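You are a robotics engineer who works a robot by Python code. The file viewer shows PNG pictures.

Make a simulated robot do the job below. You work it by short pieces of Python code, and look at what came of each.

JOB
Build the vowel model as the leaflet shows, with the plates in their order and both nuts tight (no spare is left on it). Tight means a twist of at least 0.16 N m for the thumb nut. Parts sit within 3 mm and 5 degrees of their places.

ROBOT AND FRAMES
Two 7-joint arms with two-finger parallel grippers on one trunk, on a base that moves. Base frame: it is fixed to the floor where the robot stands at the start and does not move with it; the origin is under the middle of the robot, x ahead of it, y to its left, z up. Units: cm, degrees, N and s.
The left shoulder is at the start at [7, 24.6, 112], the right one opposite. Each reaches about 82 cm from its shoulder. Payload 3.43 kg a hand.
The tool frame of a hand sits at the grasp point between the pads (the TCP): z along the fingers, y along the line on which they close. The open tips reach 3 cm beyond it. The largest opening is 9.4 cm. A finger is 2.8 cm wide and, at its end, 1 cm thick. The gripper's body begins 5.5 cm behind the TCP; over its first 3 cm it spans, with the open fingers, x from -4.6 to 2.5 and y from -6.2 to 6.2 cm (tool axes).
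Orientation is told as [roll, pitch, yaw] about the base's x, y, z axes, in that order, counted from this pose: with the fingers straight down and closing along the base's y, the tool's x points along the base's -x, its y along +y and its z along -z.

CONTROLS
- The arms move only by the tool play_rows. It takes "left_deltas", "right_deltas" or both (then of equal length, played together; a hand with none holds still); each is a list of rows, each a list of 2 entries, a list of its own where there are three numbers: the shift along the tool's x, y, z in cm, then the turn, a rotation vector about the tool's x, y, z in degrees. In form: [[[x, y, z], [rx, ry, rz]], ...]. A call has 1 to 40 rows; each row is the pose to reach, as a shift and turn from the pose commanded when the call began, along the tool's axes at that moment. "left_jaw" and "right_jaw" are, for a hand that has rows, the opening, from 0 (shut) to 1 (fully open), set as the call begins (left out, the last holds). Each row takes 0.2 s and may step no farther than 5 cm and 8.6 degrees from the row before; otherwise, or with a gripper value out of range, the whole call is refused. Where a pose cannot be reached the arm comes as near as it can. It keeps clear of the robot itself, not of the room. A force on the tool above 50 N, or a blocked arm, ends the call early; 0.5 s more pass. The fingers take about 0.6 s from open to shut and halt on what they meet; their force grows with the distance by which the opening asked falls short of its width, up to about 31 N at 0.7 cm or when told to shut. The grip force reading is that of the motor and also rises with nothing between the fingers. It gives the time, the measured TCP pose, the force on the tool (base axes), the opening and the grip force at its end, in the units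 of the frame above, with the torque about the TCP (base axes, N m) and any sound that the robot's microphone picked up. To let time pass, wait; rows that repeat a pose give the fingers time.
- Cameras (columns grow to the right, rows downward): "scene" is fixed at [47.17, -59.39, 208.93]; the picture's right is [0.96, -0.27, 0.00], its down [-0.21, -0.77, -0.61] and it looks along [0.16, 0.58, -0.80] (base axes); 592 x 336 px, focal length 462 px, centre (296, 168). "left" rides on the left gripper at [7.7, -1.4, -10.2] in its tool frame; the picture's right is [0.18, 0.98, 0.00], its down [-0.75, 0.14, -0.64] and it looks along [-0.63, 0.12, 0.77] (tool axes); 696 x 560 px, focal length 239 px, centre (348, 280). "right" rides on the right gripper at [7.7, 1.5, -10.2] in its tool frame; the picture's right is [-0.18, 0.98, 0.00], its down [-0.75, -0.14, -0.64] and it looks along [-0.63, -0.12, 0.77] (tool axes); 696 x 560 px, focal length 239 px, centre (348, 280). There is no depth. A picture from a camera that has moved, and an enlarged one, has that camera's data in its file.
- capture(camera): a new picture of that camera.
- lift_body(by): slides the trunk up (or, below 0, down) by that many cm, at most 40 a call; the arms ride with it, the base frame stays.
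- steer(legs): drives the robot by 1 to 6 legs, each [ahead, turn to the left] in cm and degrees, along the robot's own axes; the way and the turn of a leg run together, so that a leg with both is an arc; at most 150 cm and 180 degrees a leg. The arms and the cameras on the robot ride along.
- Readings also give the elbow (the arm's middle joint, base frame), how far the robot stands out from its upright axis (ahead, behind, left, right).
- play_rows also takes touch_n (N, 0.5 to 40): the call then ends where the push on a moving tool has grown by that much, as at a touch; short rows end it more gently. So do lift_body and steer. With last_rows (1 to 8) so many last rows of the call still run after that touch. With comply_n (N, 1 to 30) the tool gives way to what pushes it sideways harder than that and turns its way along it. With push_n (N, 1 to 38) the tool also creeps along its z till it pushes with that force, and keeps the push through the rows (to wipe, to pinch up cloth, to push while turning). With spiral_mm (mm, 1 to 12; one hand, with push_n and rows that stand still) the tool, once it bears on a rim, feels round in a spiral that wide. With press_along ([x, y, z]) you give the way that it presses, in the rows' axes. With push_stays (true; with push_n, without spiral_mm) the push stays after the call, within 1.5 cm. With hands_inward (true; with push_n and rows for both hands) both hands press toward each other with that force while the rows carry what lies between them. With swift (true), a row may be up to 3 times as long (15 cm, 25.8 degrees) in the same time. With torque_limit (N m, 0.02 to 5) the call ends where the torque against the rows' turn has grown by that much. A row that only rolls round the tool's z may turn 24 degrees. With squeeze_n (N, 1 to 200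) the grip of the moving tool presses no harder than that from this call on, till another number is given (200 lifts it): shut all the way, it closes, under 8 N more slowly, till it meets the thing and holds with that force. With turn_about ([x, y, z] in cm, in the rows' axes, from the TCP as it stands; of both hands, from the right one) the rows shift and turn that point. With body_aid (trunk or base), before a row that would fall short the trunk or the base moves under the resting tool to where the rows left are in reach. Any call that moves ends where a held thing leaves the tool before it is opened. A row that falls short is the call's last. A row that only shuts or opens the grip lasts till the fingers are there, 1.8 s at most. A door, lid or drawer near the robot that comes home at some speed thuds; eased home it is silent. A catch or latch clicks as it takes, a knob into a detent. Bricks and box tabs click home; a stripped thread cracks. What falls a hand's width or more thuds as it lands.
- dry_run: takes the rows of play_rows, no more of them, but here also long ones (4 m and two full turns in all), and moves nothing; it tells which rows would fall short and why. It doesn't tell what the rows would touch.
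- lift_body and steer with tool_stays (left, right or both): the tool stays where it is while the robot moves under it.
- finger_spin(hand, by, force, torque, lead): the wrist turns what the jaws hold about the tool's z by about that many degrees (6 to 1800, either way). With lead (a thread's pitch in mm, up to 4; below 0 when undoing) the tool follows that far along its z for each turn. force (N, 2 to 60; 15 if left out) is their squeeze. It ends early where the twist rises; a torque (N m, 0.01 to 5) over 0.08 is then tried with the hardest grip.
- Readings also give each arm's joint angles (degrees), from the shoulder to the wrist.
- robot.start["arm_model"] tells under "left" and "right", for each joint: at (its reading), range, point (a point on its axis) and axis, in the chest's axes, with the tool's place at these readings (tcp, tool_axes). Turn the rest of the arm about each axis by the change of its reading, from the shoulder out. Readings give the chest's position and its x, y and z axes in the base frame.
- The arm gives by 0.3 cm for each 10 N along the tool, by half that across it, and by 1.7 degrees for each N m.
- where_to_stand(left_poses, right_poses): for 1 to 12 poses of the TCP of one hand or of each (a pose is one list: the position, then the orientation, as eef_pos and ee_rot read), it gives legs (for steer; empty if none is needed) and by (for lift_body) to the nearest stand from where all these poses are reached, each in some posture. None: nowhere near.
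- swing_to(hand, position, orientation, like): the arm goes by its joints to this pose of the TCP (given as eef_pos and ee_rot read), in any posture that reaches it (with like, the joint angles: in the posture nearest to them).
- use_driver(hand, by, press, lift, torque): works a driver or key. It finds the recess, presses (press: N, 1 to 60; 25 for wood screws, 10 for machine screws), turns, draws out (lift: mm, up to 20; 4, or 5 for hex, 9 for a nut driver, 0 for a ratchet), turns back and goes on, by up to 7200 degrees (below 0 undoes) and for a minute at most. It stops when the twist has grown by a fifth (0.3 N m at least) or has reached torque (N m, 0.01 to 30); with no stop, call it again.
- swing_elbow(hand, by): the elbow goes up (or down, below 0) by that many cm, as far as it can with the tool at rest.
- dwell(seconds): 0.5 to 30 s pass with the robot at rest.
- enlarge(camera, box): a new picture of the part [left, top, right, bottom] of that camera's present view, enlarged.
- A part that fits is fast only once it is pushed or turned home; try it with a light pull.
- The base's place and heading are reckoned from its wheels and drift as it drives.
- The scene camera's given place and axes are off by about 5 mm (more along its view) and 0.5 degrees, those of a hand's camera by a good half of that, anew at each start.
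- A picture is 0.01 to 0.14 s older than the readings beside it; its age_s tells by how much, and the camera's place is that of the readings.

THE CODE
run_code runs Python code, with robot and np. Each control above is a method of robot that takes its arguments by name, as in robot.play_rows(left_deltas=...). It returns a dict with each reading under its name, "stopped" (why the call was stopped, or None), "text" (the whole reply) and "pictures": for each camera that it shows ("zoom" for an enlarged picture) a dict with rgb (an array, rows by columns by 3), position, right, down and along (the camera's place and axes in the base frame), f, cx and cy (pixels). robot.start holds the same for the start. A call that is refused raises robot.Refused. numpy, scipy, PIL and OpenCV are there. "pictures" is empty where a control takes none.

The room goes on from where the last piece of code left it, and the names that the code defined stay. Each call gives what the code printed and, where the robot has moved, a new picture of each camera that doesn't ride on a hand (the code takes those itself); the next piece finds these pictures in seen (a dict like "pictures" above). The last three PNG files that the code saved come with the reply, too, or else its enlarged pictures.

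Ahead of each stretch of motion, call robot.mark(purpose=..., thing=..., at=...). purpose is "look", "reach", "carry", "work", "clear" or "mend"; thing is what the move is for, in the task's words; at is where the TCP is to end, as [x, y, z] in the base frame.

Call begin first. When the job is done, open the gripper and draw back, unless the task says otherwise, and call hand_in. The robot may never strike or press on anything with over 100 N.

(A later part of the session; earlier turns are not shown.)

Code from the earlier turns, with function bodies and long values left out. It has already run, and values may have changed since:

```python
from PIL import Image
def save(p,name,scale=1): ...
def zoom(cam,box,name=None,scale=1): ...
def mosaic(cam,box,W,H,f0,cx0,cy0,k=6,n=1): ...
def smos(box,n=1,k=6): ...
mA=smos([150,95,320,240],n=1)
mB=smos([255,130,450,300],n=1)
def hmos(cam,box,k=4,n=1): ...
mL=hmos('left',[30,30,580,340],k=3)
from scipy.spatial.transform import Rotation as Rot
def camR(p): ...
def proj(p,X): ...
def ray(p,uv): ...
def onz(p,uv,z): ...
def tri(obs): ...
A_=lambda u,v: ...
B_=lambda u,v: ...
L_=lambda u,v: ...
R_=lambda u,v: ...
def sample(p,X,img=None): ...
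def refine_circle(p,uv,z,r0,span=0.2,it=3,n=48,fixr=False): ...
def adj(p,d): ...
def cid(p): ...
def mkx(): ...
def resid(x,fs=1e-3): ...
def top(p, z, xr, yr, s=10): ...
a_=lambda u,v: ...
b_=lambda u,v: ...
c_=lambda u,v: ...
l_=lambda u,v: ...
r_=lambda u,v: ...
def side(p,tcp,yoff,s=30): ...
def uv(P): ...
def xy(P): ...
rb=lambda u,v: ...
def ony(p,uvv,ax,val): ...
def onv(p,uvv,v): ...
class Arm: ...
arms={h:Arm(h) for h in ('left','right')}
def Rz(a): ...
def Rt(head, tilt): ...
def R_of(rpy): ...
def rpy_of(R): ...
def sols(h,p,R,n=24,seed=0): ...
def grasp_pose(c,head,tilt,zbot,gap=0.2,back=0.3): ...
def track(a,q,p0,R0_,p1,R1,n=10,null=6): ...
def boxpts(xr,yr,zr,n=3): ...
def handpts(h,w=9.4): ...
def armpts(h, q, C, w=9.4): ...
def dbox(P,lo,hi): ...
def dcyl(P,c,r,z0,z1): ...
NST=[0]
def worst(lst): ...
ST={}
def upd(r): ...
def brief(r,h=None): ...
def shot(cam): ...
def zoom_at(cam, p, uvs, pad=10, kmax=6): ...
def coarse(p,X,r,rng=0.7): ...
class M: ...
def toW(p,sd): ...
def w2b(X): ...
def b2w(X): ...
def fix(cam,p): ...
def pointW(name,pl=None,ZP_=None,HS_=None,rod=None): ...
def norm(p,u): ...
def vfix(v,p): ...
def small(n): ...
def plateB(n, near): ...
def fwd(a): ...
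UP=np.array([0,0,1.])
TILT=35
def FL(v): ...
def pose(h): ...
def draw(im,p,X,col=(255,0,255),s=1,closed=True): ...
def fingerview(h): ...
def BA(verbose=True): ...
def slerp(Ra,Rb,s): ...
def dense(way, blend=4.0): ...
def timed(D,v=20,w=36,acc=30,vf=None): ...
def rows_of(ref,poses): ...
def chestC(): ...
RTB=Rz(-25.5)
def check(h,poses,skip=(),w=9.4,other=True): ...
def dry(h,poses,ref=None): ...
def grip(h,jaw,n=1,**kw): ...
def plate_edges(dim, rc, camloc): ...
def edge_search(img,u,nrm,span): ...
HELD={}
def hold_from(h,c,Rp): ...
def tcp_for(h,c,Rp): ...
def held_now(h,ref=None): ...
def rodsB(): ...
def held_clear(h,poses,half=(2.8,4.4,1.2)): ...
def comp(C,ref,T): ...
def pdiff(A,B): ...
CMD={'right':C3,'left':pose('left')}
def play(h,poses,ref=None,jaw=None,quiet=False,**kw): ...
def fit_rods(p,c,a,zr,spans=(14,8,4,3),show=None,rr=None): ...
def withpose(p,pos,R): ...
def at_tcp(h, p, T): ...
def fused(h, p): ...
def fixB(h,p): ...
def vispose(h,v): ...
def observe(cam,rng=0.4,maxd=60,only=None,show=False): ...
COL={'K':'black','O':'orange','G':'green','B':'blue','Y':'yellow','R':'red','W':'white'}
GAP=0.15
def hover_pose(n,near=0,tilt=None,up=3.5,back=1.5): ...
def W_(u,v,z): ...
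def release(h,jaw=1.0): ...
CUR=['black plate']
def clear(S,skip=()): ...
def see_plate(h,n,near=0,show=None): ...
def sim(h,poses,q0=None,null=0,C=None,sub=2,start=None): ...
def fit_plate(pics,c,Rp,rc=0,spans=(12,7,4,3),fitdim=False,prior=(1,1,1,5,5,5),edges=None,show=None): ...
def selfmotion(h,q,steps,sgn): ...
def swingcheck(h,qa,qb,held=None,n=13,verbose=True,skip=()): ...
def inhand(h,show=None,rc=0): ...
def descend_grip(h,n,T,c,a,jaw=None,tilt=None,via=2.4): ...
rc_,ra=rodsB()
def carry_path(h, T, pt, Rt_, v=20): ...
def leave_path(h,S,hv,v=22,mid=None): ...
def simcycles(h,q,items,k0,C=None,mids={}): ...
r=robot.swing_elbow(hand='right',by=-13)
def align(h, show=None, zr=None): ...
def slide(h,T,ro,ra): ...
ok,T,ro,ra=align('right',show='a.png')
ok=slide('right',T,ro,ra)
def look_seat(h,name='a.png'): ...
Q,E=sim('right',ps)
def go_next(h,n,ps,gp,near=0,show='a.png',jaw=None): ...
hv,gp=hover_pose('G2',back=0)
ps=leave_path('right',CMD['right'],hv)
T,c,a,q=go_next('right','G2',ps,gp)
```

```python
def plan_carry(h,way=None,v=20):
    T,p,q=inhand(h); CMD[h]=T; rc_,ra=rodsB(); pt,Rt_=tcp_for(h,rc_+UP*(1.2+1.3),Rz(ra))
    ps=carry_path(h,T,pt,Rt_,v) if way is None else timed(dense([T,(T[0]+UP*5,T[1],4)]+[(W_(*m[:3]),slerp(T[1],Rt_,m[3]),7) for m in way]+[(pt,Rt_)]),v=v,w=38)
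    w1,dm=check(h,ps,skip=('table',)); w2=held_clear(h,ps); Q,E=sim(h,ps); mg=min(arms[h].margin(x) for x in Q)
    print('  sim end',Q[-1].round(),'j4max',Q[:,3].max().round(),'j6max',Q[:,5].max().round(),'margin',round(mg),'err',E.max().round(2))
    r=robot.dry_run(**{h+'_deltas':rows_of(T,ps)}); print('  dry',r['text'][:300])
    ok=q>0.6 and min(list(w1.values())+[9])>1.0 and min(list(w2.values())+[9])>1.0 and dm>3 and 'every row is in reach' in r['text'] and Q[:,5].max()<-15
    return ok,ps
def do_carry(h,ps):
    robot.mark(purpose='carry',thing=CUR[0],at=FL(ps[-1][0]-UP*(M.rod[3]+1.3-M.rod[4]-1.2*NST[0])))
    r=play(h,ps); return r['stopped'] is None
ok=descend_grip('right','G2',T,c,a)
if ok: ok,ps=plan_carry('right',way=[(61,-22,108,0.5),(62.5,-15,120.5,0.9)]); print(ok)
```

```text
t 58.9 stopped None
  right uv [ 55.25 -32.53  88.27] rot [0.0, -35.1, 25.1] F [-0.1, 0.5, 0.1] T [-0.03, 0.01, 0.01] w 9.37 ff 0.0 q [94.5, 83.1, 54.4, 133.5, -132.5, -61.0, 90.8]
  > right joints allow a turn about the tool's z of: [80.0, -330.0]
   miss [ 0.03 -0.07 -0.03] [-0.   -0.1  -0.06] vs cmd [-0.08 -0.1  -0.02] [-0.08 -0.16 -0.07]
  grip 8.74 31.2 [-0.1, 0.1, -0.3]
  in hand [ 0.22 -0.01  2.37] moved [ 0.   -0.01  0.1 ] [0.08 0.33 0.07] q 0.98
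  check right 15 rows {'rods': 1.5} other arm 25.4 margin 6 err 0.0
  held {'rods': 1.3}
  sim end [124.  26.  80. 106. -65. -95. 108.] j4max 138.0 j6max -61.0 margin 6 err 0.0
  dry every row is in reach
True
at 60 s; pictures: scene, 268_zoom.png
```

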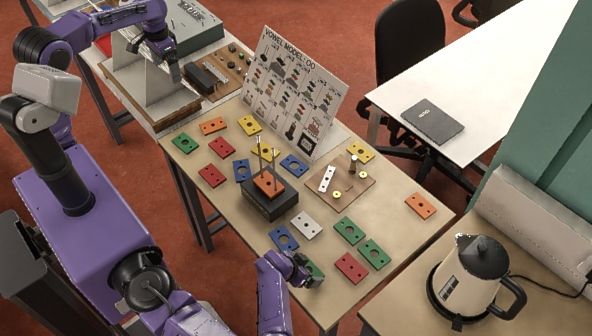

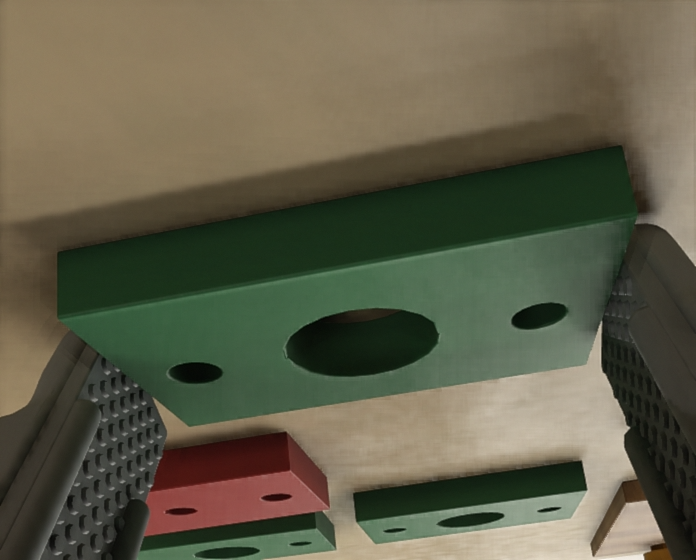

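```python
def lagged(start,poses,tau=0.2,sub=4):
    out=[]; prev=start; p,R=start
    for tp,tR in list(poses)+[poses[-1]]*2:
        for s in np.linspace(0,1,sub+1)[1:]:
            ap,aR=prev[0]+(tp-prev[0])*s,slerp(prev[1],tR,s); k=1-np.exp(-0.2/sub/tau); p=p+(ap-p)*k; R=slerp(R,aR,k); out.append((p,R))
        prev=(tp,tR)
    return out
def lagclear(h,start,ps,half=(2.8,4.4,1.2),w=9.4):
    H=handpts(h,w)
    if h in HELD: H=np.vstack([H,boxpts((-half[0],half[0]),(-half[1],half[1]),(-half[2],0),9)@HELD[h][1].T+HELD[h][0]])
    L=[clear(np.c_[uv(p+H@R.T),np.zeros(len(H))],skip=('table',)) for p,R in lagged(start,ps)]
    return worst(L)
def plan_carry(h,way=None,v=20,minclr=1.0):
    T,p,q=inhand(h); CMD[h]=T; rc_,ra=rodsB(); pt,Rt_=tcp_for(h,rc_+UP*(1.2+1.3),Rz(ra))
    ps=carry_path(h,T,pt,Rt_,v) if way is None else timed(dense([T,(T[0]+UP*5,T[1],4)]+[(W_(*m[:3]),slerp(T[1],Rt_,m[3]),m[4] if len(m)>4 else 6) for m in way]+[(pt,Rt_)]),v=v,w=38)
    w1,dm=check(h,ps,skip=('table',)); w2=lagclear(h,T,ps); Q,E=sim(h,ps); mg=min(arms[h].margin(x) for x in Q)
    print('  lagged',w2,'sim end',Q[-1].round(),'j4max',Q[:,3].max().round(),'j6max',Q[:,5].max().round(),'margin',round(mg),'err',E.max().round(2))
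    r=robot.dry_run(**{h+'_deltas':rows_of(T,ps)}); print('  dry',r['text'][:300])
    ok=q>0.6 and min(list(w1.values())+[9])>minclr and min(list(w2.values())+[9])>minclr and dm>3 and 'every row is in reach' in r['text'] and Q[:,5].max()<-15
    return ok,ps
def place(h,way=None,minclr=1.0):
    ok,ps=plan_carry(h,way,minclr=minclr)
    if not ok: print('PLAN NOT OK'); return False
    if not do_carry(h,ps): return False
    ok,T,ro,ra=align(h,show='b.png')
    if not ok: print('ALIGN NOT OK'); return False
    ok=slide(h,T,ro,ra); look_seat(h); return ok
print(place('right',way=[(61,-24,108,0.5),(62.5,-18,121.5,0.9)]))
```

```text
in hand [ 0.22 -0.01  2.38] moved [ 0.01 -0.   -0.  ] [-0.04 -0.01 -0.05] q 0.97
  check right 16 rows {'rods': 1.7} other arm 25.4 margin 6 err 0.0
  lagged {'rods': 1.3} sim end [125.  26.  79. 106. -65. -95. 108.] j4max 138.0 j6max -61.0 margin 6 err 0.0
  dry every row is in reach
t 63.5 stopped None
  right uv [ 62.71  -5.48 118.53] rot [0.1, -35.3, 26.4] F [0.0, -0.7, 0.2] T [0.02, 0.01, -0.01] w 8.74 ff 31.3 q [122.6, 26.8, 81.5, 106.1, -65.5, -97.0, 108.7]
  > right joints allow a turn about the tool's z of: [100.0, -300.0]
   miss [-0.03  0.09  0.12] [0.13 0.03 0.06] vs cmd [-0.03  0.09  0.12] [0.13 0.03 0.06]
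  in hand [ 0.22 -0.01  2.38] moved [ 0.01 -0.    0.  ] q 0.98 | rods-map [ 0.01 -0.01  0.  ] q 0.83 | plate-rods [-0.03  0.05  2.52] [0.11 0.03 0.07]
  slide t 73.2 touch seat miss 0.13 F [0.0, 0.7, 0.6] q [101.9, 24.5, 67.4, 111.3, -99.8, -82.7, 120.4] w 8.74
True
at 73 s; pictures: scene, b.png, a.png
```

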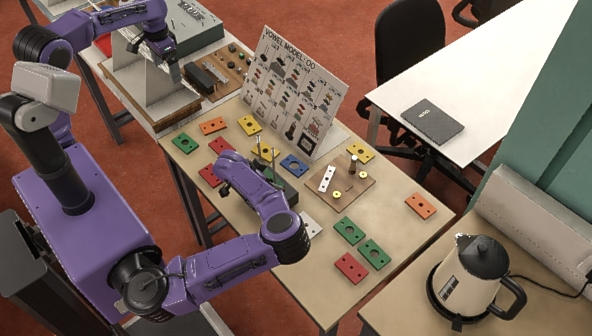

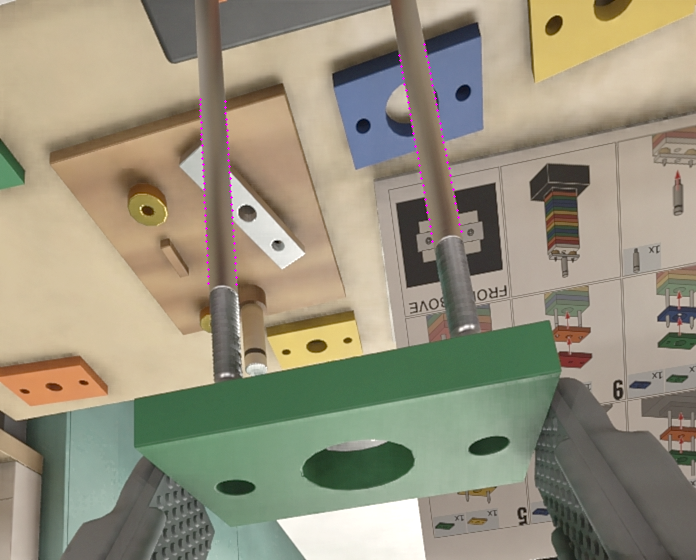

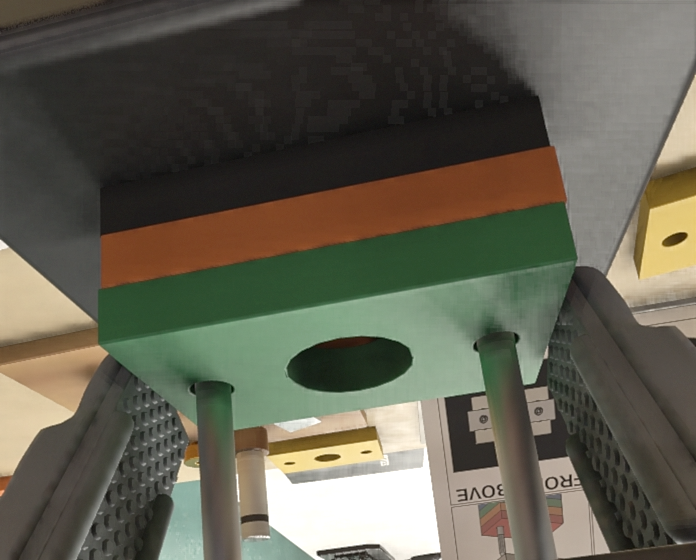

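```python
srcs={'B1':(mL,'left'),'R1':(mL,'left'),'R2':(mL,'left'),'O1':(mL,'left'),'G1':(mL,'left'),'Y2':(mL,'left'),'Y1':(mA,'scene'),'B2':(mB,'scene'),'B3':(mB,'scene'),'G2':(mB,'scene'),'G3':(mB,'scene'),'G4':(mB,'scene'),'R3':(mB,'scene'),'O2x':(mB,'scene'),'O3':(mB,'scene'),'Y3':(mB,'scene'),'W':(mB,'scene')}
r0s={'B':1.65,'R':0.52,'O':0.75,'G':1.35,'Y':1.0,'W':0.7}
for n,(pp,cam) in srcs.items():
    q_=adj(pp,M.d[cam]); u,rad,res=refine_circle(q_,proj(q_,pointW(n+'c')),M.ZP,r0s[n[0]],span=0.3); print(n,round(2*rad,2),end='; ')
def plan_leave(h,n,mid=None,near=0,back=1.0,up=3.5,tilt=None):
    hv,gp=hover_pose(n,near,tilt,up,back); S=CMD[h]; ps=leave_path(h,S,hv,mid=mid); k=NST[0]; NST[0]=k+1; hd=HELD.pop(h,None)
    w1,dm=check(h,ps[2:]); w2=lagclear(h,S,ps); w3=worst([clear(np.c_[uv(p+handpts(h)@R.T),np.zeros(len(handpts(h)))],skip=('table',)) for p,R in lagged(S,ps)[14:]]); NST[0]=k
    if hd is not None: HELD[h]=hd
    Q,E=sim(h,ps+[gp]); print('  lagged',w3,'sim end',Q[-1].round(),'j4max',Q[:,3].max().round(),'j6max',Q[:,5].max().round(),'margin',round(min(arms[h].margin(x) for x in Q)),'err',E.max().round(2))
    print('  at grasp',worst([clear(armpts(h,Q[-1],chestC()),skip=('table',))]))
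    r=robot.dry_run(**{h+'_deltas':rows_of(S,ps+[gp])}); print('  dry',r['text'][:300]); return ps,gp
print(); ps,gp=plan_leave('right','B3',mid=[(55.5,-19.5,98.5,0.8)],back=0.5)
```

```text
B1 3.41; R1 1.01; R2 1.0; O1 1.6; G1 2.8; Y2 2.18; Y1 2.19; B2 3.4; B3 3.39; G2 2.8; G3 2.82; G4 2.82; R3 1.01; O2x 1.6; O3 1.6; Y3 2.19; W 1.4; 
  check right 8 rows {'box': 0.5, 'stack': 2.1, 'rods': 2.8, 'table': 3.7} other arm 29.4 margin 6 err 0.0
  lagged {'box': 0.5, 'stack': 1.9, 'rods': 2.4} sim end [  97.   49.   53.  129. -123.  -81.  130.] j4max 138.0 j6max -81.0 margin 6 err 0.0
  at grasp {'box': 1.0, 'stack': 5.4, 'rods': 7.5}
  dry every row is in reach
at 73 s; pictures: scene
```

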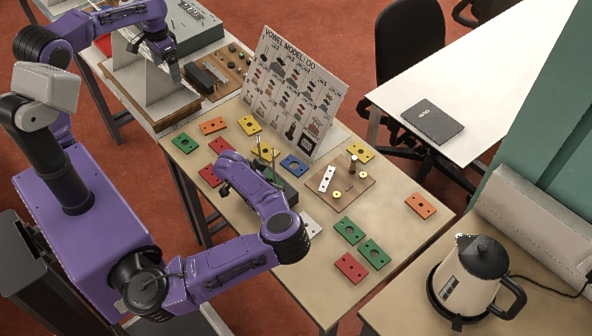

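```python
def leave_path(h,S,hv,v=22,mid=None,direct=False):
    u0=uv(S[0]); b=(W_(u0[0]-6.5,u0[1],u0[2]+3),S[1],3); way=[S,b]
    if mid is not None: way+=[(W_(*m[:3]),slerp(S[1],hv[1],m[3]),m[4] if len(m)>4 else 8) for m in mid]
    if np.linalg.norm((hv[0]-way[-1][0])[:2])>7: way+=[(hv[0]+UP*2.5-(hv[0]-way[-1][0])*[1,1,0]/np.linalg.norm((hv[0]-way[-1][0])[:2])*3,slerp(S[1],hv[1],0.95),4)]
    return timed(dense(way+[hv]),v=v)
ps,gp=plan_leave('right','B3',mid=[(55,-21.3,99.5,0.9,5)],back=1.0,up=4)
release('right'); NST[0]+=1
T,c,a,q=go_next('right','B3',ps,gp)
```

```text
check right 8 rows {'box': 1.4, 'stack': 2.3, 'rods': 3.0, 'table': 4.2} other arm 29.2 margin 5 err 0.0
  lagged {'box': 1.4, 'stack': 2.0, 'rods': 2.5} sim end [  96.   49.   53.  129. -123.  -81.  129.] j4max 139.0 j6max -81.0 margin 5 err 0.0
  at grasp {'box': 1.0, 'stack': 5.4, 'rods': 7.5}
  dry every row is in reach
released 9.42 [-0.1, 1.2, -0.1] None
t 76.3 stopped None
  right uv [ 55.46 -20.03  92.2 ] rot [0.0, -35.2, 18.4] F [-0.5, 0.0, -0.3] T [-0.02, -0.02, 0.01] w 9.42 ff 0.0 q [101.2, 52.4, 55.6, 134.7, -116.2, -85.1, 128.5]
  > right joints allow a turn about the tool's z of: [50.0, -340.0]
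   miss [ 0.05 -0.03 -0.11] [-0.02 -0.2  -0.16] vs cmd [ 0.05 -0.03 -0.11] [-0.02 -0.2  -0.16]
  plate B3 off map [ 0.02 -0.01 -0.05] [0.1  0.43 0.08] q 0.99
at 76 s; pictures: scene, a.png
```

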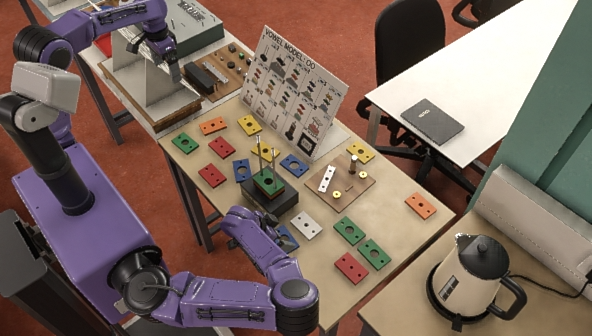

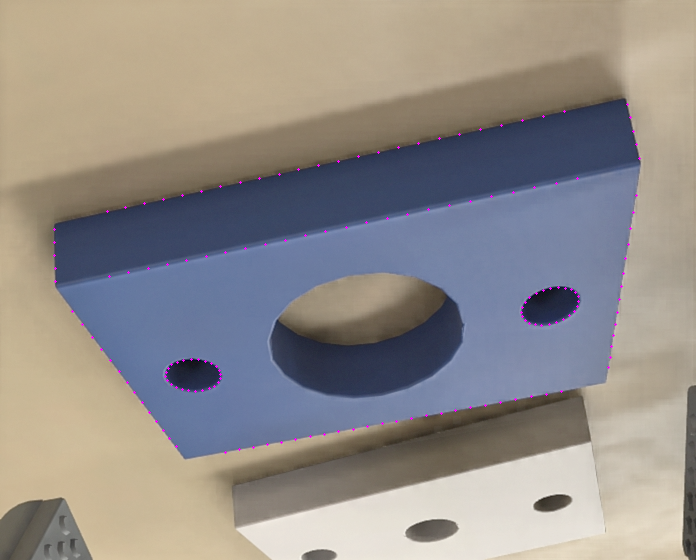

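```python
ok=descend_grip('right','B3',T,c,a)
if ok: print(place('right',way=[(57,-20,100,0.2),(61.5,-17.5,121.5,0.9)]))
```

```text
t 78.4 stopped None
  right uv [ 56.47 -20.13  88.42] rot [0.0, -35.1, 18.8] F [0.7, -0.4, 0.3] T [0.01, -0.01, 0.0] w 9.42 ff 0.0 q [96.5, 49.3, 53.4, 129.2, -123.2, -80.6, 129.0]
  > right joints allow a turn about the tool's z of: [50.0, -280.0]
   miss [ 0.05 -0.01  0.15] [-0.01 -0.1   0.15] vs cmd [ 0.01 -0.1   0.01] [-0.04 -0.16 -0.11]
  grip 8.72 31.4 [-0.6, -1.0, 0.2]
  in hand [ 0.27 -0.01  2.4 ] moved [-0.02 -0.01  0.05] [ 0.02  0.29 -0.28] q 0.96
  check right 15 rows {'box': 1.0, 'rods': 1.7, 'stack': 4.6} other arm 25.5 margin 8 err 0.0
  lagged {'box': 0.9, 'rods': 1.3, 'stack': 4.6} sim end [127.  26.  77. 106. -65. -92. 107.] j4max 136.0 j6max -81.0 margin 8 err 0.0
  dry every row is in reach
PLAN NOT OK
False
at 79 s; pictures: scene, 292_zoom.png
```

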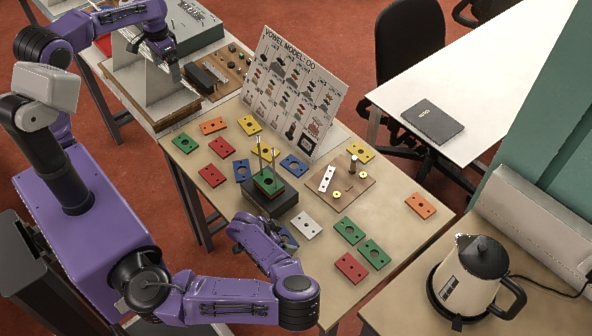

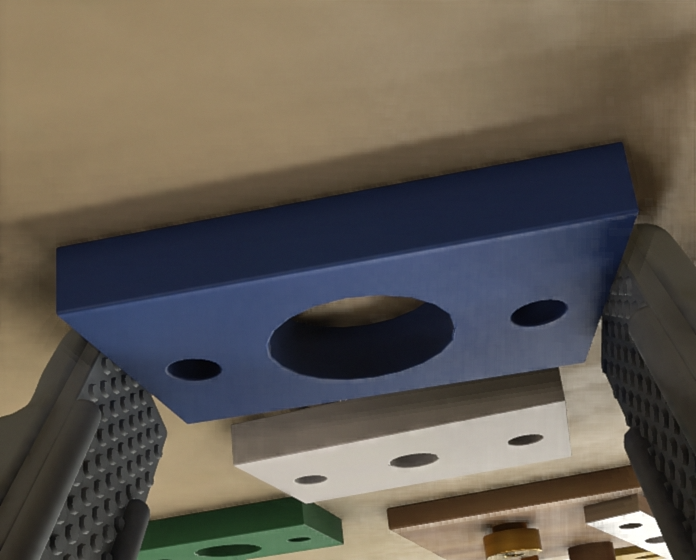

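```python
print(place('right',way=[(56.8,-20.6,100,0.1),(61.5,-17.5,121.5,0.9)],minclr=0.8))
ps,gp=plan_leave('right','R3',mid=[(58,-22,102,0.5)],back=1.5)
```

```text
in hand [ 0.27 -0.01  2.4 ] moved [-0. -0.  0.] [0.02 0.   0.04] q 0.96
  check right 15 rows {'box': 1.0, 'rods': 1.7, 'stack': 4.7} other arm 25.5 margin 8 err 0.0
  lagged {'box': 1.0, 'rods': 1.3, 'stack': 4.7} sim end [127.  26.  77. 106. -65. -92. 107.] j4max 136.0 j6max -81.0 margin 8 err 0.0
  dry every row is in reach
t 82.7 stopped None
  right uv [ 62.69  -5.52 118.52] rot [-0.2, -35.3, 26.4] F [0.3, 0.5, -0.3] T [0.02, 0.03, 0.01] w 8.72 ff 31.0 q [126.7, 26.0, 76.9, 106.3, -64.8, -92.2, 107.2]
  > right joints allow a turn about the tool's z of: [100.0, -290.0]
   miss [-0.08  0.06  0.06] [-0.12 -0.01 -0.37] vs cmd [-0.08  0.06  0.06] [-0.12 -0.01 -0.37]
  in hand [ 0.27 -0.01  2.4 ] moved [ 0.01 -0.   -0.  ] q 0.97 | rods-map [-0.04 -0.01  0.  ] q 0.86 | plate-rods [-0.02  0.14  2.49] [-0.11  0.08 -0.35]
  slide t 91.9 touch seat miss 0.0 F [0.3, -0.8, 1.0] q [107.7, 23.3, 63.6, 111.9, -97.5, -78.4, 119.8] w 8.72
True
  check right 12 rows {'stack': 2.1, 'rods': 2.8, 'table': 3.7, 'box': 5.9} other arm 29.3 margin 9 err 0.0
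  lagged {'stack': 1.9, 'rods': 2.2, 'box': 5.8} sim end [ 105.   74.   47.  109. -118.  -42.   68.] j4max 135.0 j6max -42.0 margin 9 err 0.0
  at grasp {}
  dry every row is in reach
at 92 s; pictures: scene, b.png, a.png
```

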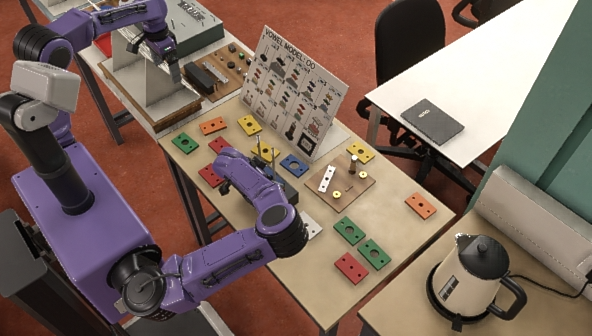

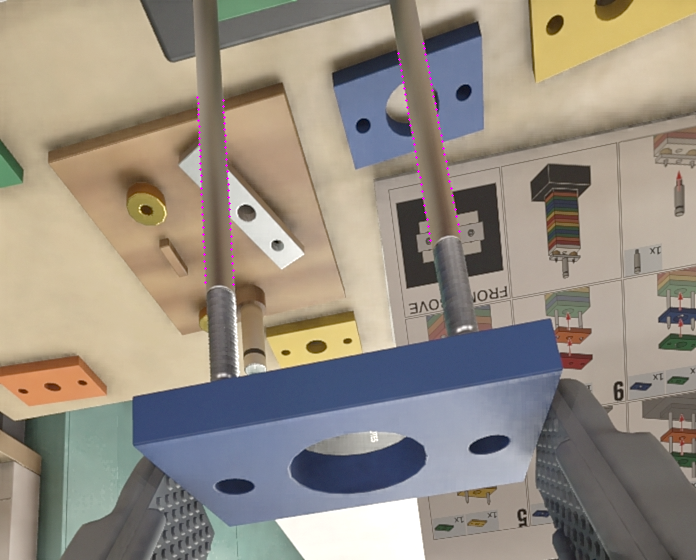

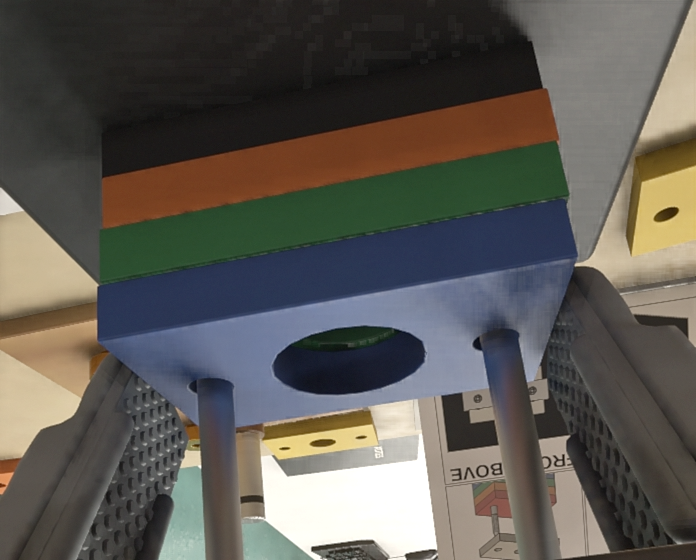

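```python
release('right'); NST[0]+=1
CUR[0]='red plate'; robot.mark(purpose='reach',thing=CUR[0],at=FL(gp[0])); r=play('right',ps)
h='left'; A=arms[h]; qa=np.array(ST['left_joint angles']); C=chestC()
hv,gp=hover_pose('B1',up=8,back=2)
for like in ([100,48,55,120,-120,-48,80],[90,50,68,120,-120,-58,80]):
    qb,e=A.ik(uv(hv[0])-C,RTB@hv[1],like); print(qb.round(),e,(A.fk(qb)[2][3]+C).round()); swingcheck(h,qa,qb,n=9)
    top=grasp_pose(rc_,ra,TILT,rc_[2]+1.3,gap=GAP); Q,E=sim(h,[gp]+carry_path(h,gp,*top),qb); print(Q[-1].round(),Q[:,5].max())
    simcycles('left',Q[-1],[('G1',6),('Y2',7)],5)
```

```text
released 9.41 [0.0, 0.1, -0.1] None
t 96.0 stopped None
  right uv [ 63.81 -40.16  91.91] rot [0.1, -34.9, 26.2] F [-0.4, 0.6, -0.3] T [0.03, 0.06, 0.01] w 9.41 ff 0.1 q [109.6, 80.5, 48.4, 114.9, -112.2, -48.9, 63.4]
  > right joints allow a turn about the tool's z of: [110.0, -310.0]
   miss [-0.01  0.01  0.1 ] [0.08 0.1  0.31] vs cmd [-0.01  0.01  0.1 ] [0.08 0.1  0.31]
[ 110.   52.   55.  125. -109.  -52.   74.] 0.007788719607406394 [ 37.  44. 125.]
   [ 57.7  33.6 119.1] [-0. -0. -0.] {'neigh': 4.7}
   [ 56.5  32.8 111.2] [ 5. 11. -4.] {'neigh': 5.4}
   [ 55.4  31.3 104.7] [ 9. 17. -9.] {'neigh': 6.7}
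   [54.9 29.  99.5] [ 11.  18. -16.] {'neigh': 9.0}
   [55.1 25.7 95.4] [ 11.  14. -23.] {'table': 6.2}
   [55.9 21.6 92.8] [  9.   6. -29.] {'table': 3.9}
   [57.2 17.2 92. ] [  7.  -6. -32.] {'table': 3.3, 'box': 9.5}
   [59.  13.3 93.2] [  4. -20. -31.] {'table': 4.6, 'box': 5.2, 'neigh': 7.6, 'stack': 9.0}
   [61.  10.7 96.3] [ -0. -35. -28.] {'box': 3.7, 'stack': 5.5, 'neigh': 6.7, 'rods': 7.0, 'table': 8.2}
  swing {'table': 3.3, 'box': 3.7, 'neigh': 4.7, 'stack': 5.5, 'rods': 7.0} other 38.3
[135.  11.  68.  97. -58. -83. 107.] -45.801952147802396
None grasp  top [135.  11.  68.  97. -58. -83. 107.] j6max -68.0 margin 27 err 0.0
G1 grasp [ 149.   84.   -3.  132. -135.  -55.   93.] top [148.   4.  55.  97. -49. -68.  98.] j6max -47.0 margin 1 err 0.0
Y2 grasp [116.  -1.  22.  87. -93. -34. 120.] top [152.   2.  52.  97. -45. -63.  94.] j6max -34.0 margin 10 err 0.0
[  97.   56.   68.  125. -109.  -59.   70.] 0.006350489030125447 [ 37.  45. 121.]
   [ 57.7  33.6 119.1] [-0. -0. -0.] {'neigh': 4.7}
   [ 56.3  31.7 110.1] [ 4. 13. -6.] {'neigh': 6.4}
   [ 54.7  29.3 103. ] [  6.  21. -14.] {'neigh': 8.7}
   [53.6 26.2 97.4] [  6.  22. -23.] {'table': 8.7}
   [53.2 22.3 93.4] [  5.  18. -31.] {'table': 4.8}
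   [53.8 17.9 91.2] [  4.   8. -36.] {'table': 2.8}
   [55.4 14.  91. ] [  3.  -5. -37.] {'table': 2.7, 'neigh': 6.8, 'box': 7.9}
   [57.9 11.3 92.8] [  2. -20. -34.] {'box': 3.5, 'table': 4.5, 'neigh': 5.2, 'stack': 7.9}
   [61.  10.7 96.3] [ -0. -35. -28.] {'box': 3.7, 'stack': 5.5, 'neigh': 6.0, 'rods': 7.0, 'table': 8.2}
  swing {'table': 2.7, 'box': 3.5, 'neigh': 4.7, 'stack': 5.5, 'rods': 7.0} other 38.3
[126.  14.  78.  97. -63. -94. 112.] -51.646438044685205
None grasp  top [126.  14.  78.  97. -63. -94. 112.] j6max -80.0 margin 33 err 0.0
G1 grasp [ 122.   90.   27.  132. -133.  -59.   88.] top [135.  11.  68.  97. -58. -83. 107.] j6max -59.0 margin 1 err 0.0
Y2 grasp [ 105.   16.   42.   87. -101.  -54.  117.] top [140.  10.  64.  97. -56. -78. 105.] j6max -54.0 margin 25 err 0.0
at 96 s; pictures: scene
```

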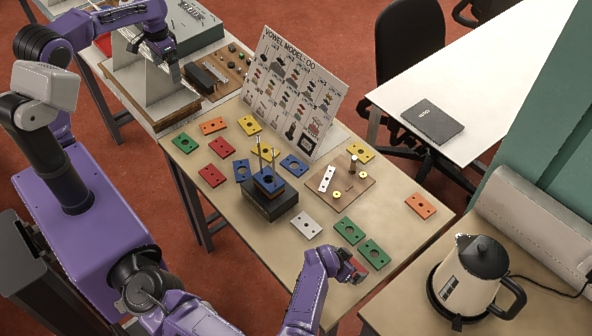

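```python
hv,gp=hover_pose('B1',up=14,back=2.5)
qb,e=A.ik(uv(hv[0])-C,RTB@hv[1],[103,56,72,127,-98,-66,72]); print(qb.round(),e,(A.fk(qb)[2][3]+C).round()); swingcheck(h,qa,qb,n=9)
hv2,gp=hover_pose('B1',up=4,back=1.5); ps=timed(dense([hv,hv2]),v=15); Q,E=sim(h,ps+[gp],qb); print(Q[-1].round(),worst([clear(armpts(h,q,C),skip=('table',)) for q in Q]))
top=grasp_pose(rc_,ra,TILT,rc_[2]+1.3,gap=GAP); Q,E=sim(h,carry_path(h,gp,*top),Q[-1]); print(Q[-1].round())
```

```text
[104.  59.  72. 128. -96. -66.  68.] 0.00020230118046678003 [ 36.  45. 123.]
   [ 57.7  33.6 119.1] [-0. -0. -0.] {'neigh': 4.7}
   [ 56.1  31.  110.4] [ 2. 13. -7.] {'neigh': 7.2}
   [ 54.2  27.9 103.8] [  3.  21. -15.] {}
   [52.9 24.4 99.1] [  2.  22. -25.] {}
   [52.4 20.5 96. ] [  1.  17. -32.] {'table': 7.7}
   [53.  16.4 94.7] [  0.   8. -37.] {'table': 6.6}
   [54.7 12.9 95.4] [  0.  -5. -37.] {'table': 7.4, 'box': 7.9, 'neigh': 8.6}
   [57.4 10.9 98.1] [  1. -19. -34.] {'box': 5.6, 'neigh': 7.1, 'stack': 7.9, 'table': 9.8}
   [ 60.6  10.9 102.3] [  0. -35. -28.] {'stack': 7.3, 'rods': 7.4, 'neigh': 7.8, 'box': 8.6}
  swing {'neigh': 4.7, 'box': 5.6, 'table': 6.6, 'stack': 7.3, 'rods': 7.4} other 38.7
[  87.   50.   67.  115. -122.  -52.   73.] {'box': 1.4, 'neigh': 3.5, 'stack': 5.3, 'rods': 6.5}
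[125.  14.  78.  97. -63. -95. 112.]
at 96 s; pictures: none, as the robot has not moved
```

```python
for up in (7,9,11,13):
    hv,gp=hover_pose('B1',up=up,back=2)
    for like in ([118,48,42,124,-112,-40,82],[112,52,52,125,-108,-50,76],[106,54,60,125,-104,-56,72]):
        qb,e=A.ik(uv(hv[0])-C,RTB@hv[1],like); zs=[];L=[]
        for s in np.linspace(0,1,15):
            q=qa+(qb-qa)*s; zs.append(A.fk(q)[0][2]+C[2]); L.append(clear(armpts(h,q,C)))
        Q,E=sim(h,timed(dense([hv,gp]))+carry_path(h,gp,*top),qb)
        print(up,qb.round(),'sink',round(hv[0][2]-min(zs),1),worst(L),'-> top',Q[-1].round()[[0,2,5]])
```

```text
7 [ 120.   46.   42.  124. -114.  -43.   80.] sink 2.6 {'box': 3.2, 'table': 3.5, 'neigh': 4.3, 'stack': 5.5, 'rods': 7.0} -> top [144.  59. -73.]
7 [ 111.   51.   52.  124. -112.  -50.   76.] sink 3.7 {'table': 2.8, 'box': 3.2, 'neigh': 4.7, 'stack': 5.5, 'rods': 7.0} -> top [137.  67. -81.]
7 [ 104.   54.   60.  124. -111.  -54.   73.] sink 4.5 {'table': 2.2, 'box': 3.2, 'neigh': 4.7, 'stack': 5.5, 'rods': 7.0} -> top [131.  72. -87.]
9 [ 123.   46.   42.  125. -109.  -43.   77.] sink 3.0 {'box': 4.3, 'neigh': 4.5, 'table': 5.2, 'stack': 5.5, 'rods': 7.0} -> top [144.  59. -73.]
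9 [ 114.   52.   52.  125. -107.  -51.   74.] sink 4.3 {'table': 4.2, 'box': 4.3, 'neigh': 4.7, 'stack': 5.5, 'rods': 7.0} -> top [137.  67. -81.]
9 [ 107.   55.   60.  125. -107.  -56.   72.] sink 5.1 {'box': 3.6, 'table': 3.7, 'neigh': 4.7, 'stack': 5.5, 'rods': 7.0} -> top [131.  72. -87.]
11 [ 127.   46.   42.  126. -104.  -44.   74.] sink 3.4 {'neigh': 4.6, 'stack': 5.7, 'box': 5.8, 'table': 6.8, 'rods': 7.0} -> top [144.  59. -72.]
11 [ 117.   52.   53.  126. -103.  -52.   72.] sink 4.9 {'neigh': 4.7, 'box': 5.3, 'stack': 5.7, 'table': 5.7, 'rods': 7.0} -> top [137.  67. -81.]
11 [ 109.   55.   61.  126. -102.  -57.   70.] sink 5.7 {'neigh': 4.7, 'box': 4.7, 'table': 5.2, 'stack': 5.7, 'rods': 7.0} -> top [131.  72. -87.]
13 [131.  47.  42. 127. -99. -45.  72.] sink 3.8 {'neigh': 4.7, 'stack': 6.5, 'rods': 7.0, 'box': 7.5, 'table': 8.4} -> top [145.  59. -72.]
13 [120.  53.  54. 127. -98. -54.  70.] sink 5.4 {'neigh': 4.7, 'stack': 6.5, 'box': 6.6, 'rods': 7.0, 'table': 7.3} -> top [137.  66. -81.]
13 [112.  56.  62. 127. -98. -59.  69.] sink 6.3 {'neigh': 4.7, 'box': 5.5, 'stack': 6.5, 'table': 6.6, 'rods': 7.0} -> top [132.  72. -87.]
at 96 s; pictures: none, as the robot has not moved
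```

```python
hv,gp=hover_pose('B1',up=9,back=2)
CUR[0]='blue plate'; robot.mark(purpose='reach',thing=CUR[0],at=FL(gp[0]))
r=robot.swing_to(hand=h,position=FL(hv[0]),orientation=FL(rpy_of(hv[1])),like=[114,52,52,125,-107,-51,74]); brief(r,h); CMD[h]=hv; print(pdiff(pose(h),hv))
pL,vv=observe('left',show=True); BA(2)
T,c,a,q=see_plate('left','B1',show='a.png')
```

```text
t 99.2 stopped None
  left uv [61.06 10.74 97.31] rot [0.2, -35.1, -2.3] F [0.5, 0.4, -0.1] T [0.0, -0.01, 0.0] w 9.4 ff 0.0 q [117.1, 50.3, 49.5, 125.3, -107.2, -49.1, 73.9]
(array([0.03, 0.03, 0.  ]), array([ 0.1 , -0.16, -0.02]))
left saw B1a B1b B2a O1b R1a R1b Y1a Y1b Y2a Y2b
dL [-0.024 -0.233 -0.048 -0.193 -0.29   0.279] sd [0.02  0.041 0.044]
dR [-0.1    0.082  0.629 -0.034 -0.023  0.126] sd [0.018 0.038 0.04 ]
finger [1.348 4.783 2.909] [ 0.3 -0.4 -0.3 -2.1  0.6 -0.   0.2  1.4  0.2  0.  -0.2  1.  -1.  -0.4  0.9 -0.4]
ZP 86.174+-0.043 HS 6.400 stand [ 0.158 -0.121 -0.232] rod [63.932 -5.572] 0.93 [113.865  91.302]
rms [0.06, 0.06, 0.09, 0.07, 0.01, 0.03] last e [-0.004 -0.053  0.003  0.057 -0.03  -0.007]
  plate B1 off map [ 0.05 -0.01  0.04] [0.13 0.48 0.13] q 0.89
at 99 s; pictures: scene, left.png, a.png
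```

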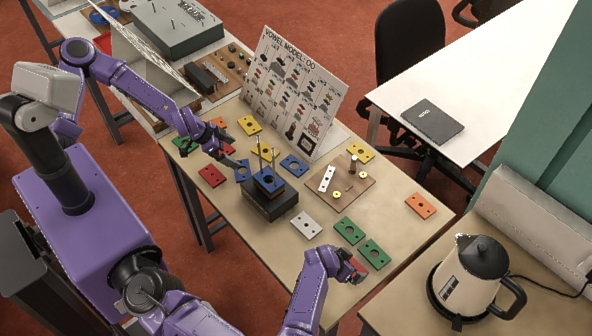

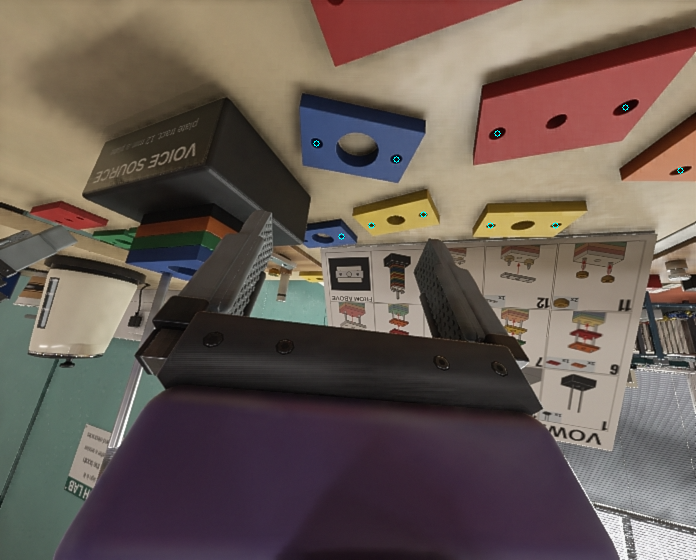

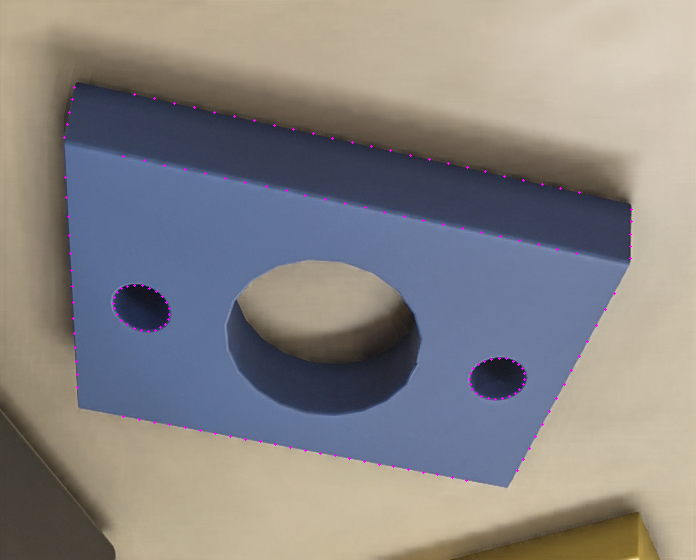

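```python
ok=descend_grip('left','B1',T,c,a)
if ok: print(place('left',way=[(62.6,9.8,101,0.15),(62.6,6.5,121.5,0.9)]))
```

```text
t 103.3 stopped None
  left uv [62.99  9.71 88.38] rot [-0.4, -34.9, -1.9] F [0.7, -0.6, -0.1] T [-0.03, 0.0, 0.0] w 9.4 ff 0.1 q [102.4, 43.1, 49.6, 114.8, -123.9, -42.6, 81.4]
  > left joints allow a turn about the tool's z of: [310.0, -100.0]
   miss [ 0.15 -0.05 -0.  ] [-0.24  0.24 -0.11] vs cmd [ 0.1   0.01 -0.01] [-0.11  0.12 -0.15]
  grip 8.73 31.0 [0.0, 0.5, 0.2]
  in hand [ 0.34 -0.01  2.45] moved [-0.05 -0.01 -0.03] [0.33 0.16 0.23] q 0.95
  check left 15 rows {'box': 1.3, 'rods': 1.8, 'neigh': 3.5, 'stack': 4.5} other arm 27.0 margin 21 err 0.0
  lagged {'box': 1.3, 'rods': 1.3, 'stack': 4.5} sim end [140.  10.  64.  98. -55. -77. 104.] j4max 123.0 j6max -43.0 margin 21 err 0.0
  dry every row is in reach
t 107.4 stopped None
  left uv [ 62.83  -5.76 118.48] rot [-0.3, -35.0, 26.1] F [0.6, 0.2, -0.5] T [-0.01, 0.0, -0.01] w 8.73 ff 31.0 q [139.4, 9.9, 64.4, 97.5, -55.9, -77.7, 104.1]
  > left joints allow a turn about the tool's z of: [300.0, -100.0]
   miss [ 0.03 -0.2  -0.08] [ 0.08  0.16 -0.27] vs cmd [ 0.03 -0.2  -0.08] [ 0.08  0.16 -0.27]
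  in hand [ 0.33 -0.01  2.45] moved [ 0. -0.  0.] q 0.97 | rods-map [ 0.07 -0.01  0.  ] q 0.91 | plate-rods [-0.18 -0.17  2.46] [ 0.11  0.18 -0.27]
  slide t 116.0 touch seat miss 0.01 F [-0.1, -0.2, 1.3] q [125.0, 1.3, 50.9, 103.0, -84.4, -61.1, 122.9] w 8.73
True
at 116 s; pictures: scene, b.png, a.png
```

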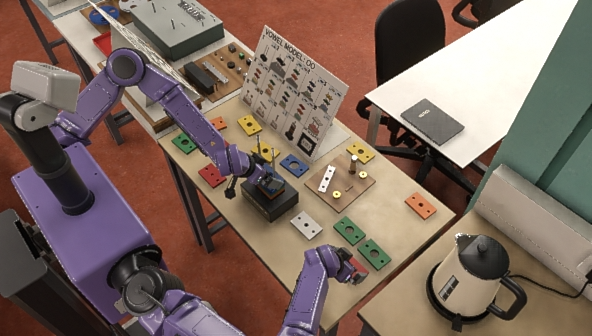

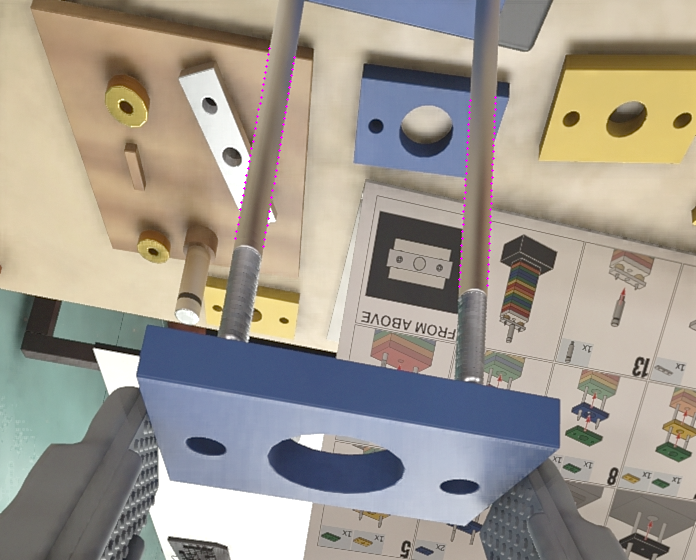

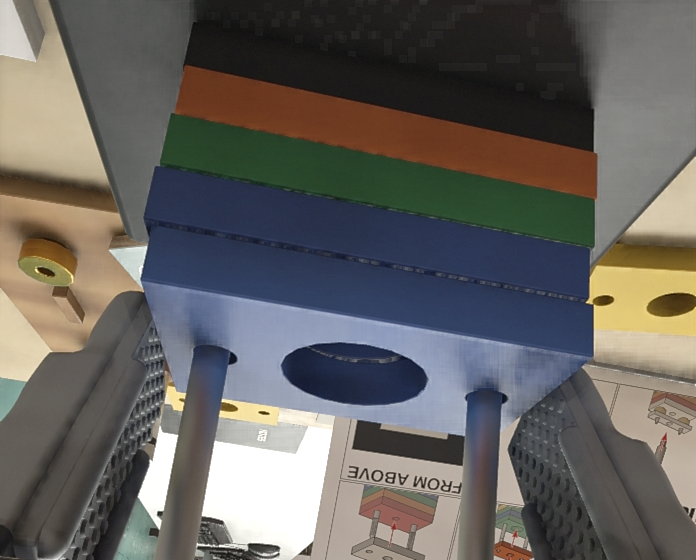

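```python
def simplan(h,q,S,n,mid,way,near=0,back=0.5,up=3.5,k=None,C=None):
    C=chestC() if C is None else C
    hv,gp=hover_pose(n,near,None,up,back); rc_,ra=rodsB(); top=grasp_pose(rc_,ra,TILT,rc_[2]+1.3,gap=GAP)
    p1=leave_path(h,S,hv,mid=mid)+[gp]; p2=timed(dense([gp,(gp[0]+UP*5,gp[1],4)]+[(W_(*m[:3]),slerp(gp[1],top[1],m[3]),6) for m in way]+[top]),v=20,w=38)
    S2=grasp_pose(rc_,ra,TILT,M.rod[4]+1.2*(k-1),gap=GAP); p3=timed(dense([top,S2]))
    Q1,E1=sim(h,p1,q,C=C); Q2,E2=sim(h,p2,Q1[-1],C=C); Q3,E3=sim(h,p3,Q2[-1],C=C); Q=np.vstack([Q1,Q2,Q3])
    print(n,'grasp',Q1[-1].round(),'top',Q2[-1].round(),'j4max',Q[:,3].max().round(),'j6max',Q[:,5].max().round(),'margin',round(min(arms[h].margin(x) for x in Q)),'err',np.r_[E1,E2,E3].max().round(1),worst([clear(armpts(h,x,C),skip=('table','rods','stack')) for x in Q[4:]]))
    return Q3[-1],S2
qn=np.array(ST['left_joint angles'])
for mid,way in (([(58,10,101,0.4)],[(59,22,100,0.4),(62.6,6.5,121.5,0.9)]),([(59,10,100,0.4),(60,24,96,0.8)],[(62,20,104,0.4),(62.6,6.5,121.5,0.9)]),([(59,8,104,0.4),(60,24,100,0.8)],[(60,16,98,0.4),(62.6,6.5,121.5,0.9)])):
    q,S=simplan('left',qn,CMD['left'],'G1',mid,way,back=0,k=6)
    q,S=simplan('left',q,S,'Y2',[(58,12,102,0.5)],[(70,9,105,0.4),(63,6.5,121.5,0.9)],k=7); print()
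```

```text
G1 grasp [ 146.   71.   -4.  132. -140.  -48.  105.] top [150.   3.  53.  97. -47. -65.  96.] j4max 139.0 j6max -43.0 margin 5 err 0.0 {'neigh': 3.5, 'box': 6.2}
Y2 grasp [117.  -4.  19.  87. -92. -31. 121.] top [154.   0.  49.  97. -42. -61.  92.] j4max 128.0 j6max -31.0 margin 7 err 0.0 {'box': 1.6, 'leaflet': 6.1}

G1 grasp [ 146.   73.   -3.  132. -139.  -49.  104.] top [150.   3.  53.  97. -47. -65.  96.] j4max 136.0 j6max -42.0 margin 8 err 0.0 {'neigh': 3.5, 'box': 5.7}
Y2 grasp [117.  -4.  18.  87. -92. -31. 121.] top [154.  -0.  49.  97. -42. -60.  92.] j4max 128.0 j6max -31.0 margin 7 err 0.0 {'box': 1.6, 'leaflet': 6.1}

G1 grasp [ 151.   85.   -4.  132. -135.  -55.   92.] top [142.   8.  61.  97. -54. -74. 103.] j4max 137.0 j6max -51.0 margin 7 err 0.0 {'neigh': 3.5, 'box': 6.2}
Y2 grasp [111.   9.  33.  87. -98. -46. 119.] top [147.   6.  57.  97. -50. -69.  99.] j4max 128.0 j6max -46.0 margin 16 err 0.0 {'box': 1.6, 'leaflet': 6.1}
at 116 s; pictures: none, as the robot has not moved
```

```python
ps,gp=plan_leave('left','G1',mid=[(58,8,104,0.4),(59,24,99,0.8)],back=0)
release('left'); NST[0]+=1
T,c,a,q=go_next('left','G1',ps,gp); print(uv(ST['left_elbow']))
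```

```text
check left 13 rows {'stack': 2.1, 'rods': 2.5, 'neigh': 3.5, 'table': 3.7, 'box': 7.1} other arm 22.9 margin 8 err 0.0
  lagged {'stack': 1.9, 'rods': 1.9, 'neigh': 3.7, 'box': 7.0} sim end [ 149.   82.   -3.  132. -136.  -54.   95.] j4max 136.0 j6max -50.0 margin 8 err 0.0
  at grasp {'neigh': 3.5}
  dry every row is in reach
released 9.39 [-0.5, -0.2, -0.5] None
t 120.2 stopped None
  left uv [54.67 32.2  91.91] rot [0.0, -34.9, 31.6] F [-0.7, 0.0, -0.1] T [0.04, 0.0, 0.0] w 9.39 ff 0.0 q [160.8, 68.6, -12.1, 135.1, -131.5, -47.6, 99.8]
  > left joints allow a turn about the tool's z of: [320.0, -80.0]
   miss [0.02 0.11 0.08] [-0.01  0.1  -0.  ] vs cmd [0.02 0.11 0.08] [-0.01  0.1  -0.  ]
  plate G1 off map [0.07 0.02 0.01] [0.02 0.44 0.08] q 0.99
[ 24.388  49.016 127.75 ]
at 120 s; pictures: scene, a.png
```

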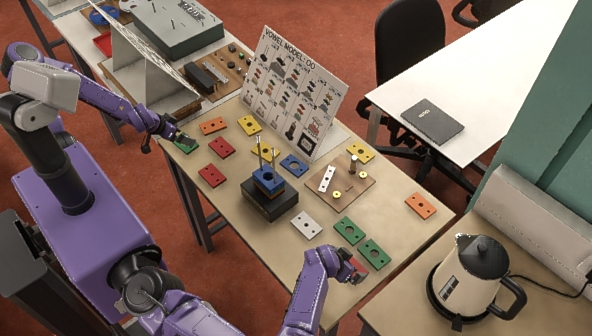

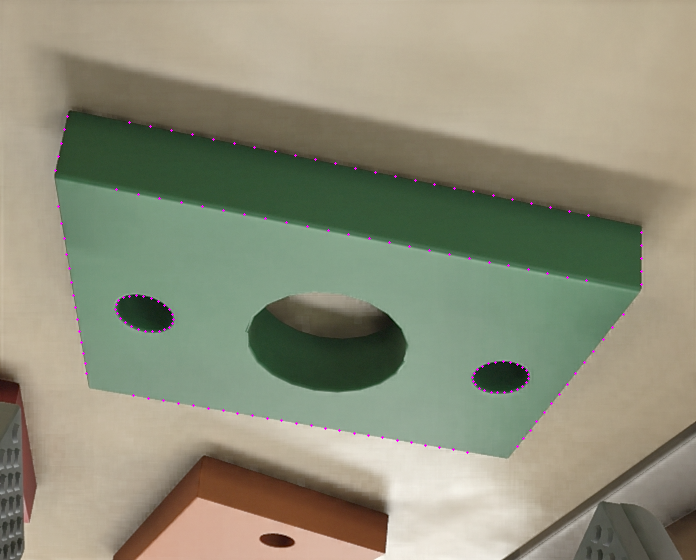

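```python
ok=descend_grip('left','G1',T,c,a)
if ok: print(place('left',way=[(60,16,98,0.4),(62.6,6.5,121.5,0.9)]))
```

```text
t 122.0 stopped None
  left uv [54.8  32.11 88.33] rot [0.4, -35.1, 31.4] F [-0.1, -0.4, -0.6] T [0.02, -0.01, 0.03] w 9.39 ff 0.0 q [146.7, 76.2, -2.1, 131.8, -137.3, -51.3, 99.7]
  > left joints allow a turn about the tool's z of: [320.0, -120.0]
   miss [ 0.08 -0.01 -0.03] [ 0.34 -0.06 -0.05] vs cmd [ 0.05  0.05 -0.03] [ 0.26  0.1  -0.12]
  grip 8.74 31.5 [1.2, -1.1, 0.4]
  in hand [ 0.26 -0.01  2.44] moved [ 0.02 -0.01  0.03] [-0.23  0.37  0.15] q 0.99
  check left 18 rows {'rods': 1.7, 'neigh': 3.5, 'stack': 9.8, 'box': 9.9} other arm 26.8 margin 7 err 0.0
  lagged {'rods': 1.3, 'neigh': 3.5} sim end [144.   7.  59.  98. -53. -73. 102.] j4max 137.0 j6max -50.0 margin 7 err 0.01
  dry every row is in reach
t 127.1 stopped None
  left uv [ 62.66  -5.54 118.61] rot [-0.4, -35.5, 26.8] F [-0.6, -1.0, -1.2] T [0.0, 0.03, 0.0] w 8.74 ff 30.9 q [145.0, 7.0, 58.9, 97.6, -52.2, -71.7, 101.3]
  > left joints allow a turn about the tool's z of: [290.0, -100.0]
   miss [-0.07  0.05  0.11] [-0.55 -0.14  0.28] vs cmd [-0.07  0.05  0.11] [-0.55 -0.14  0.28]
  in hand [ 0.25 -0.01  2.45] moved [ 0.01  0.   -0.  ] q 0.98 | rods-map [ 0.08 -0.05  0.  ] q 0.92 | plate-rods [-0.06  0.08  2.56] [-0.52 -0.1   0.33]
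  slide t 135.3 touch seat miss 0.06 F [0.0, -1.0, -0.3] q [132.0, -3.5, 46.7, 103.1, -78.7, -54.3, 119.7] w 8.74
True
at 135 s; pictures: scene, b.png, a.png
```

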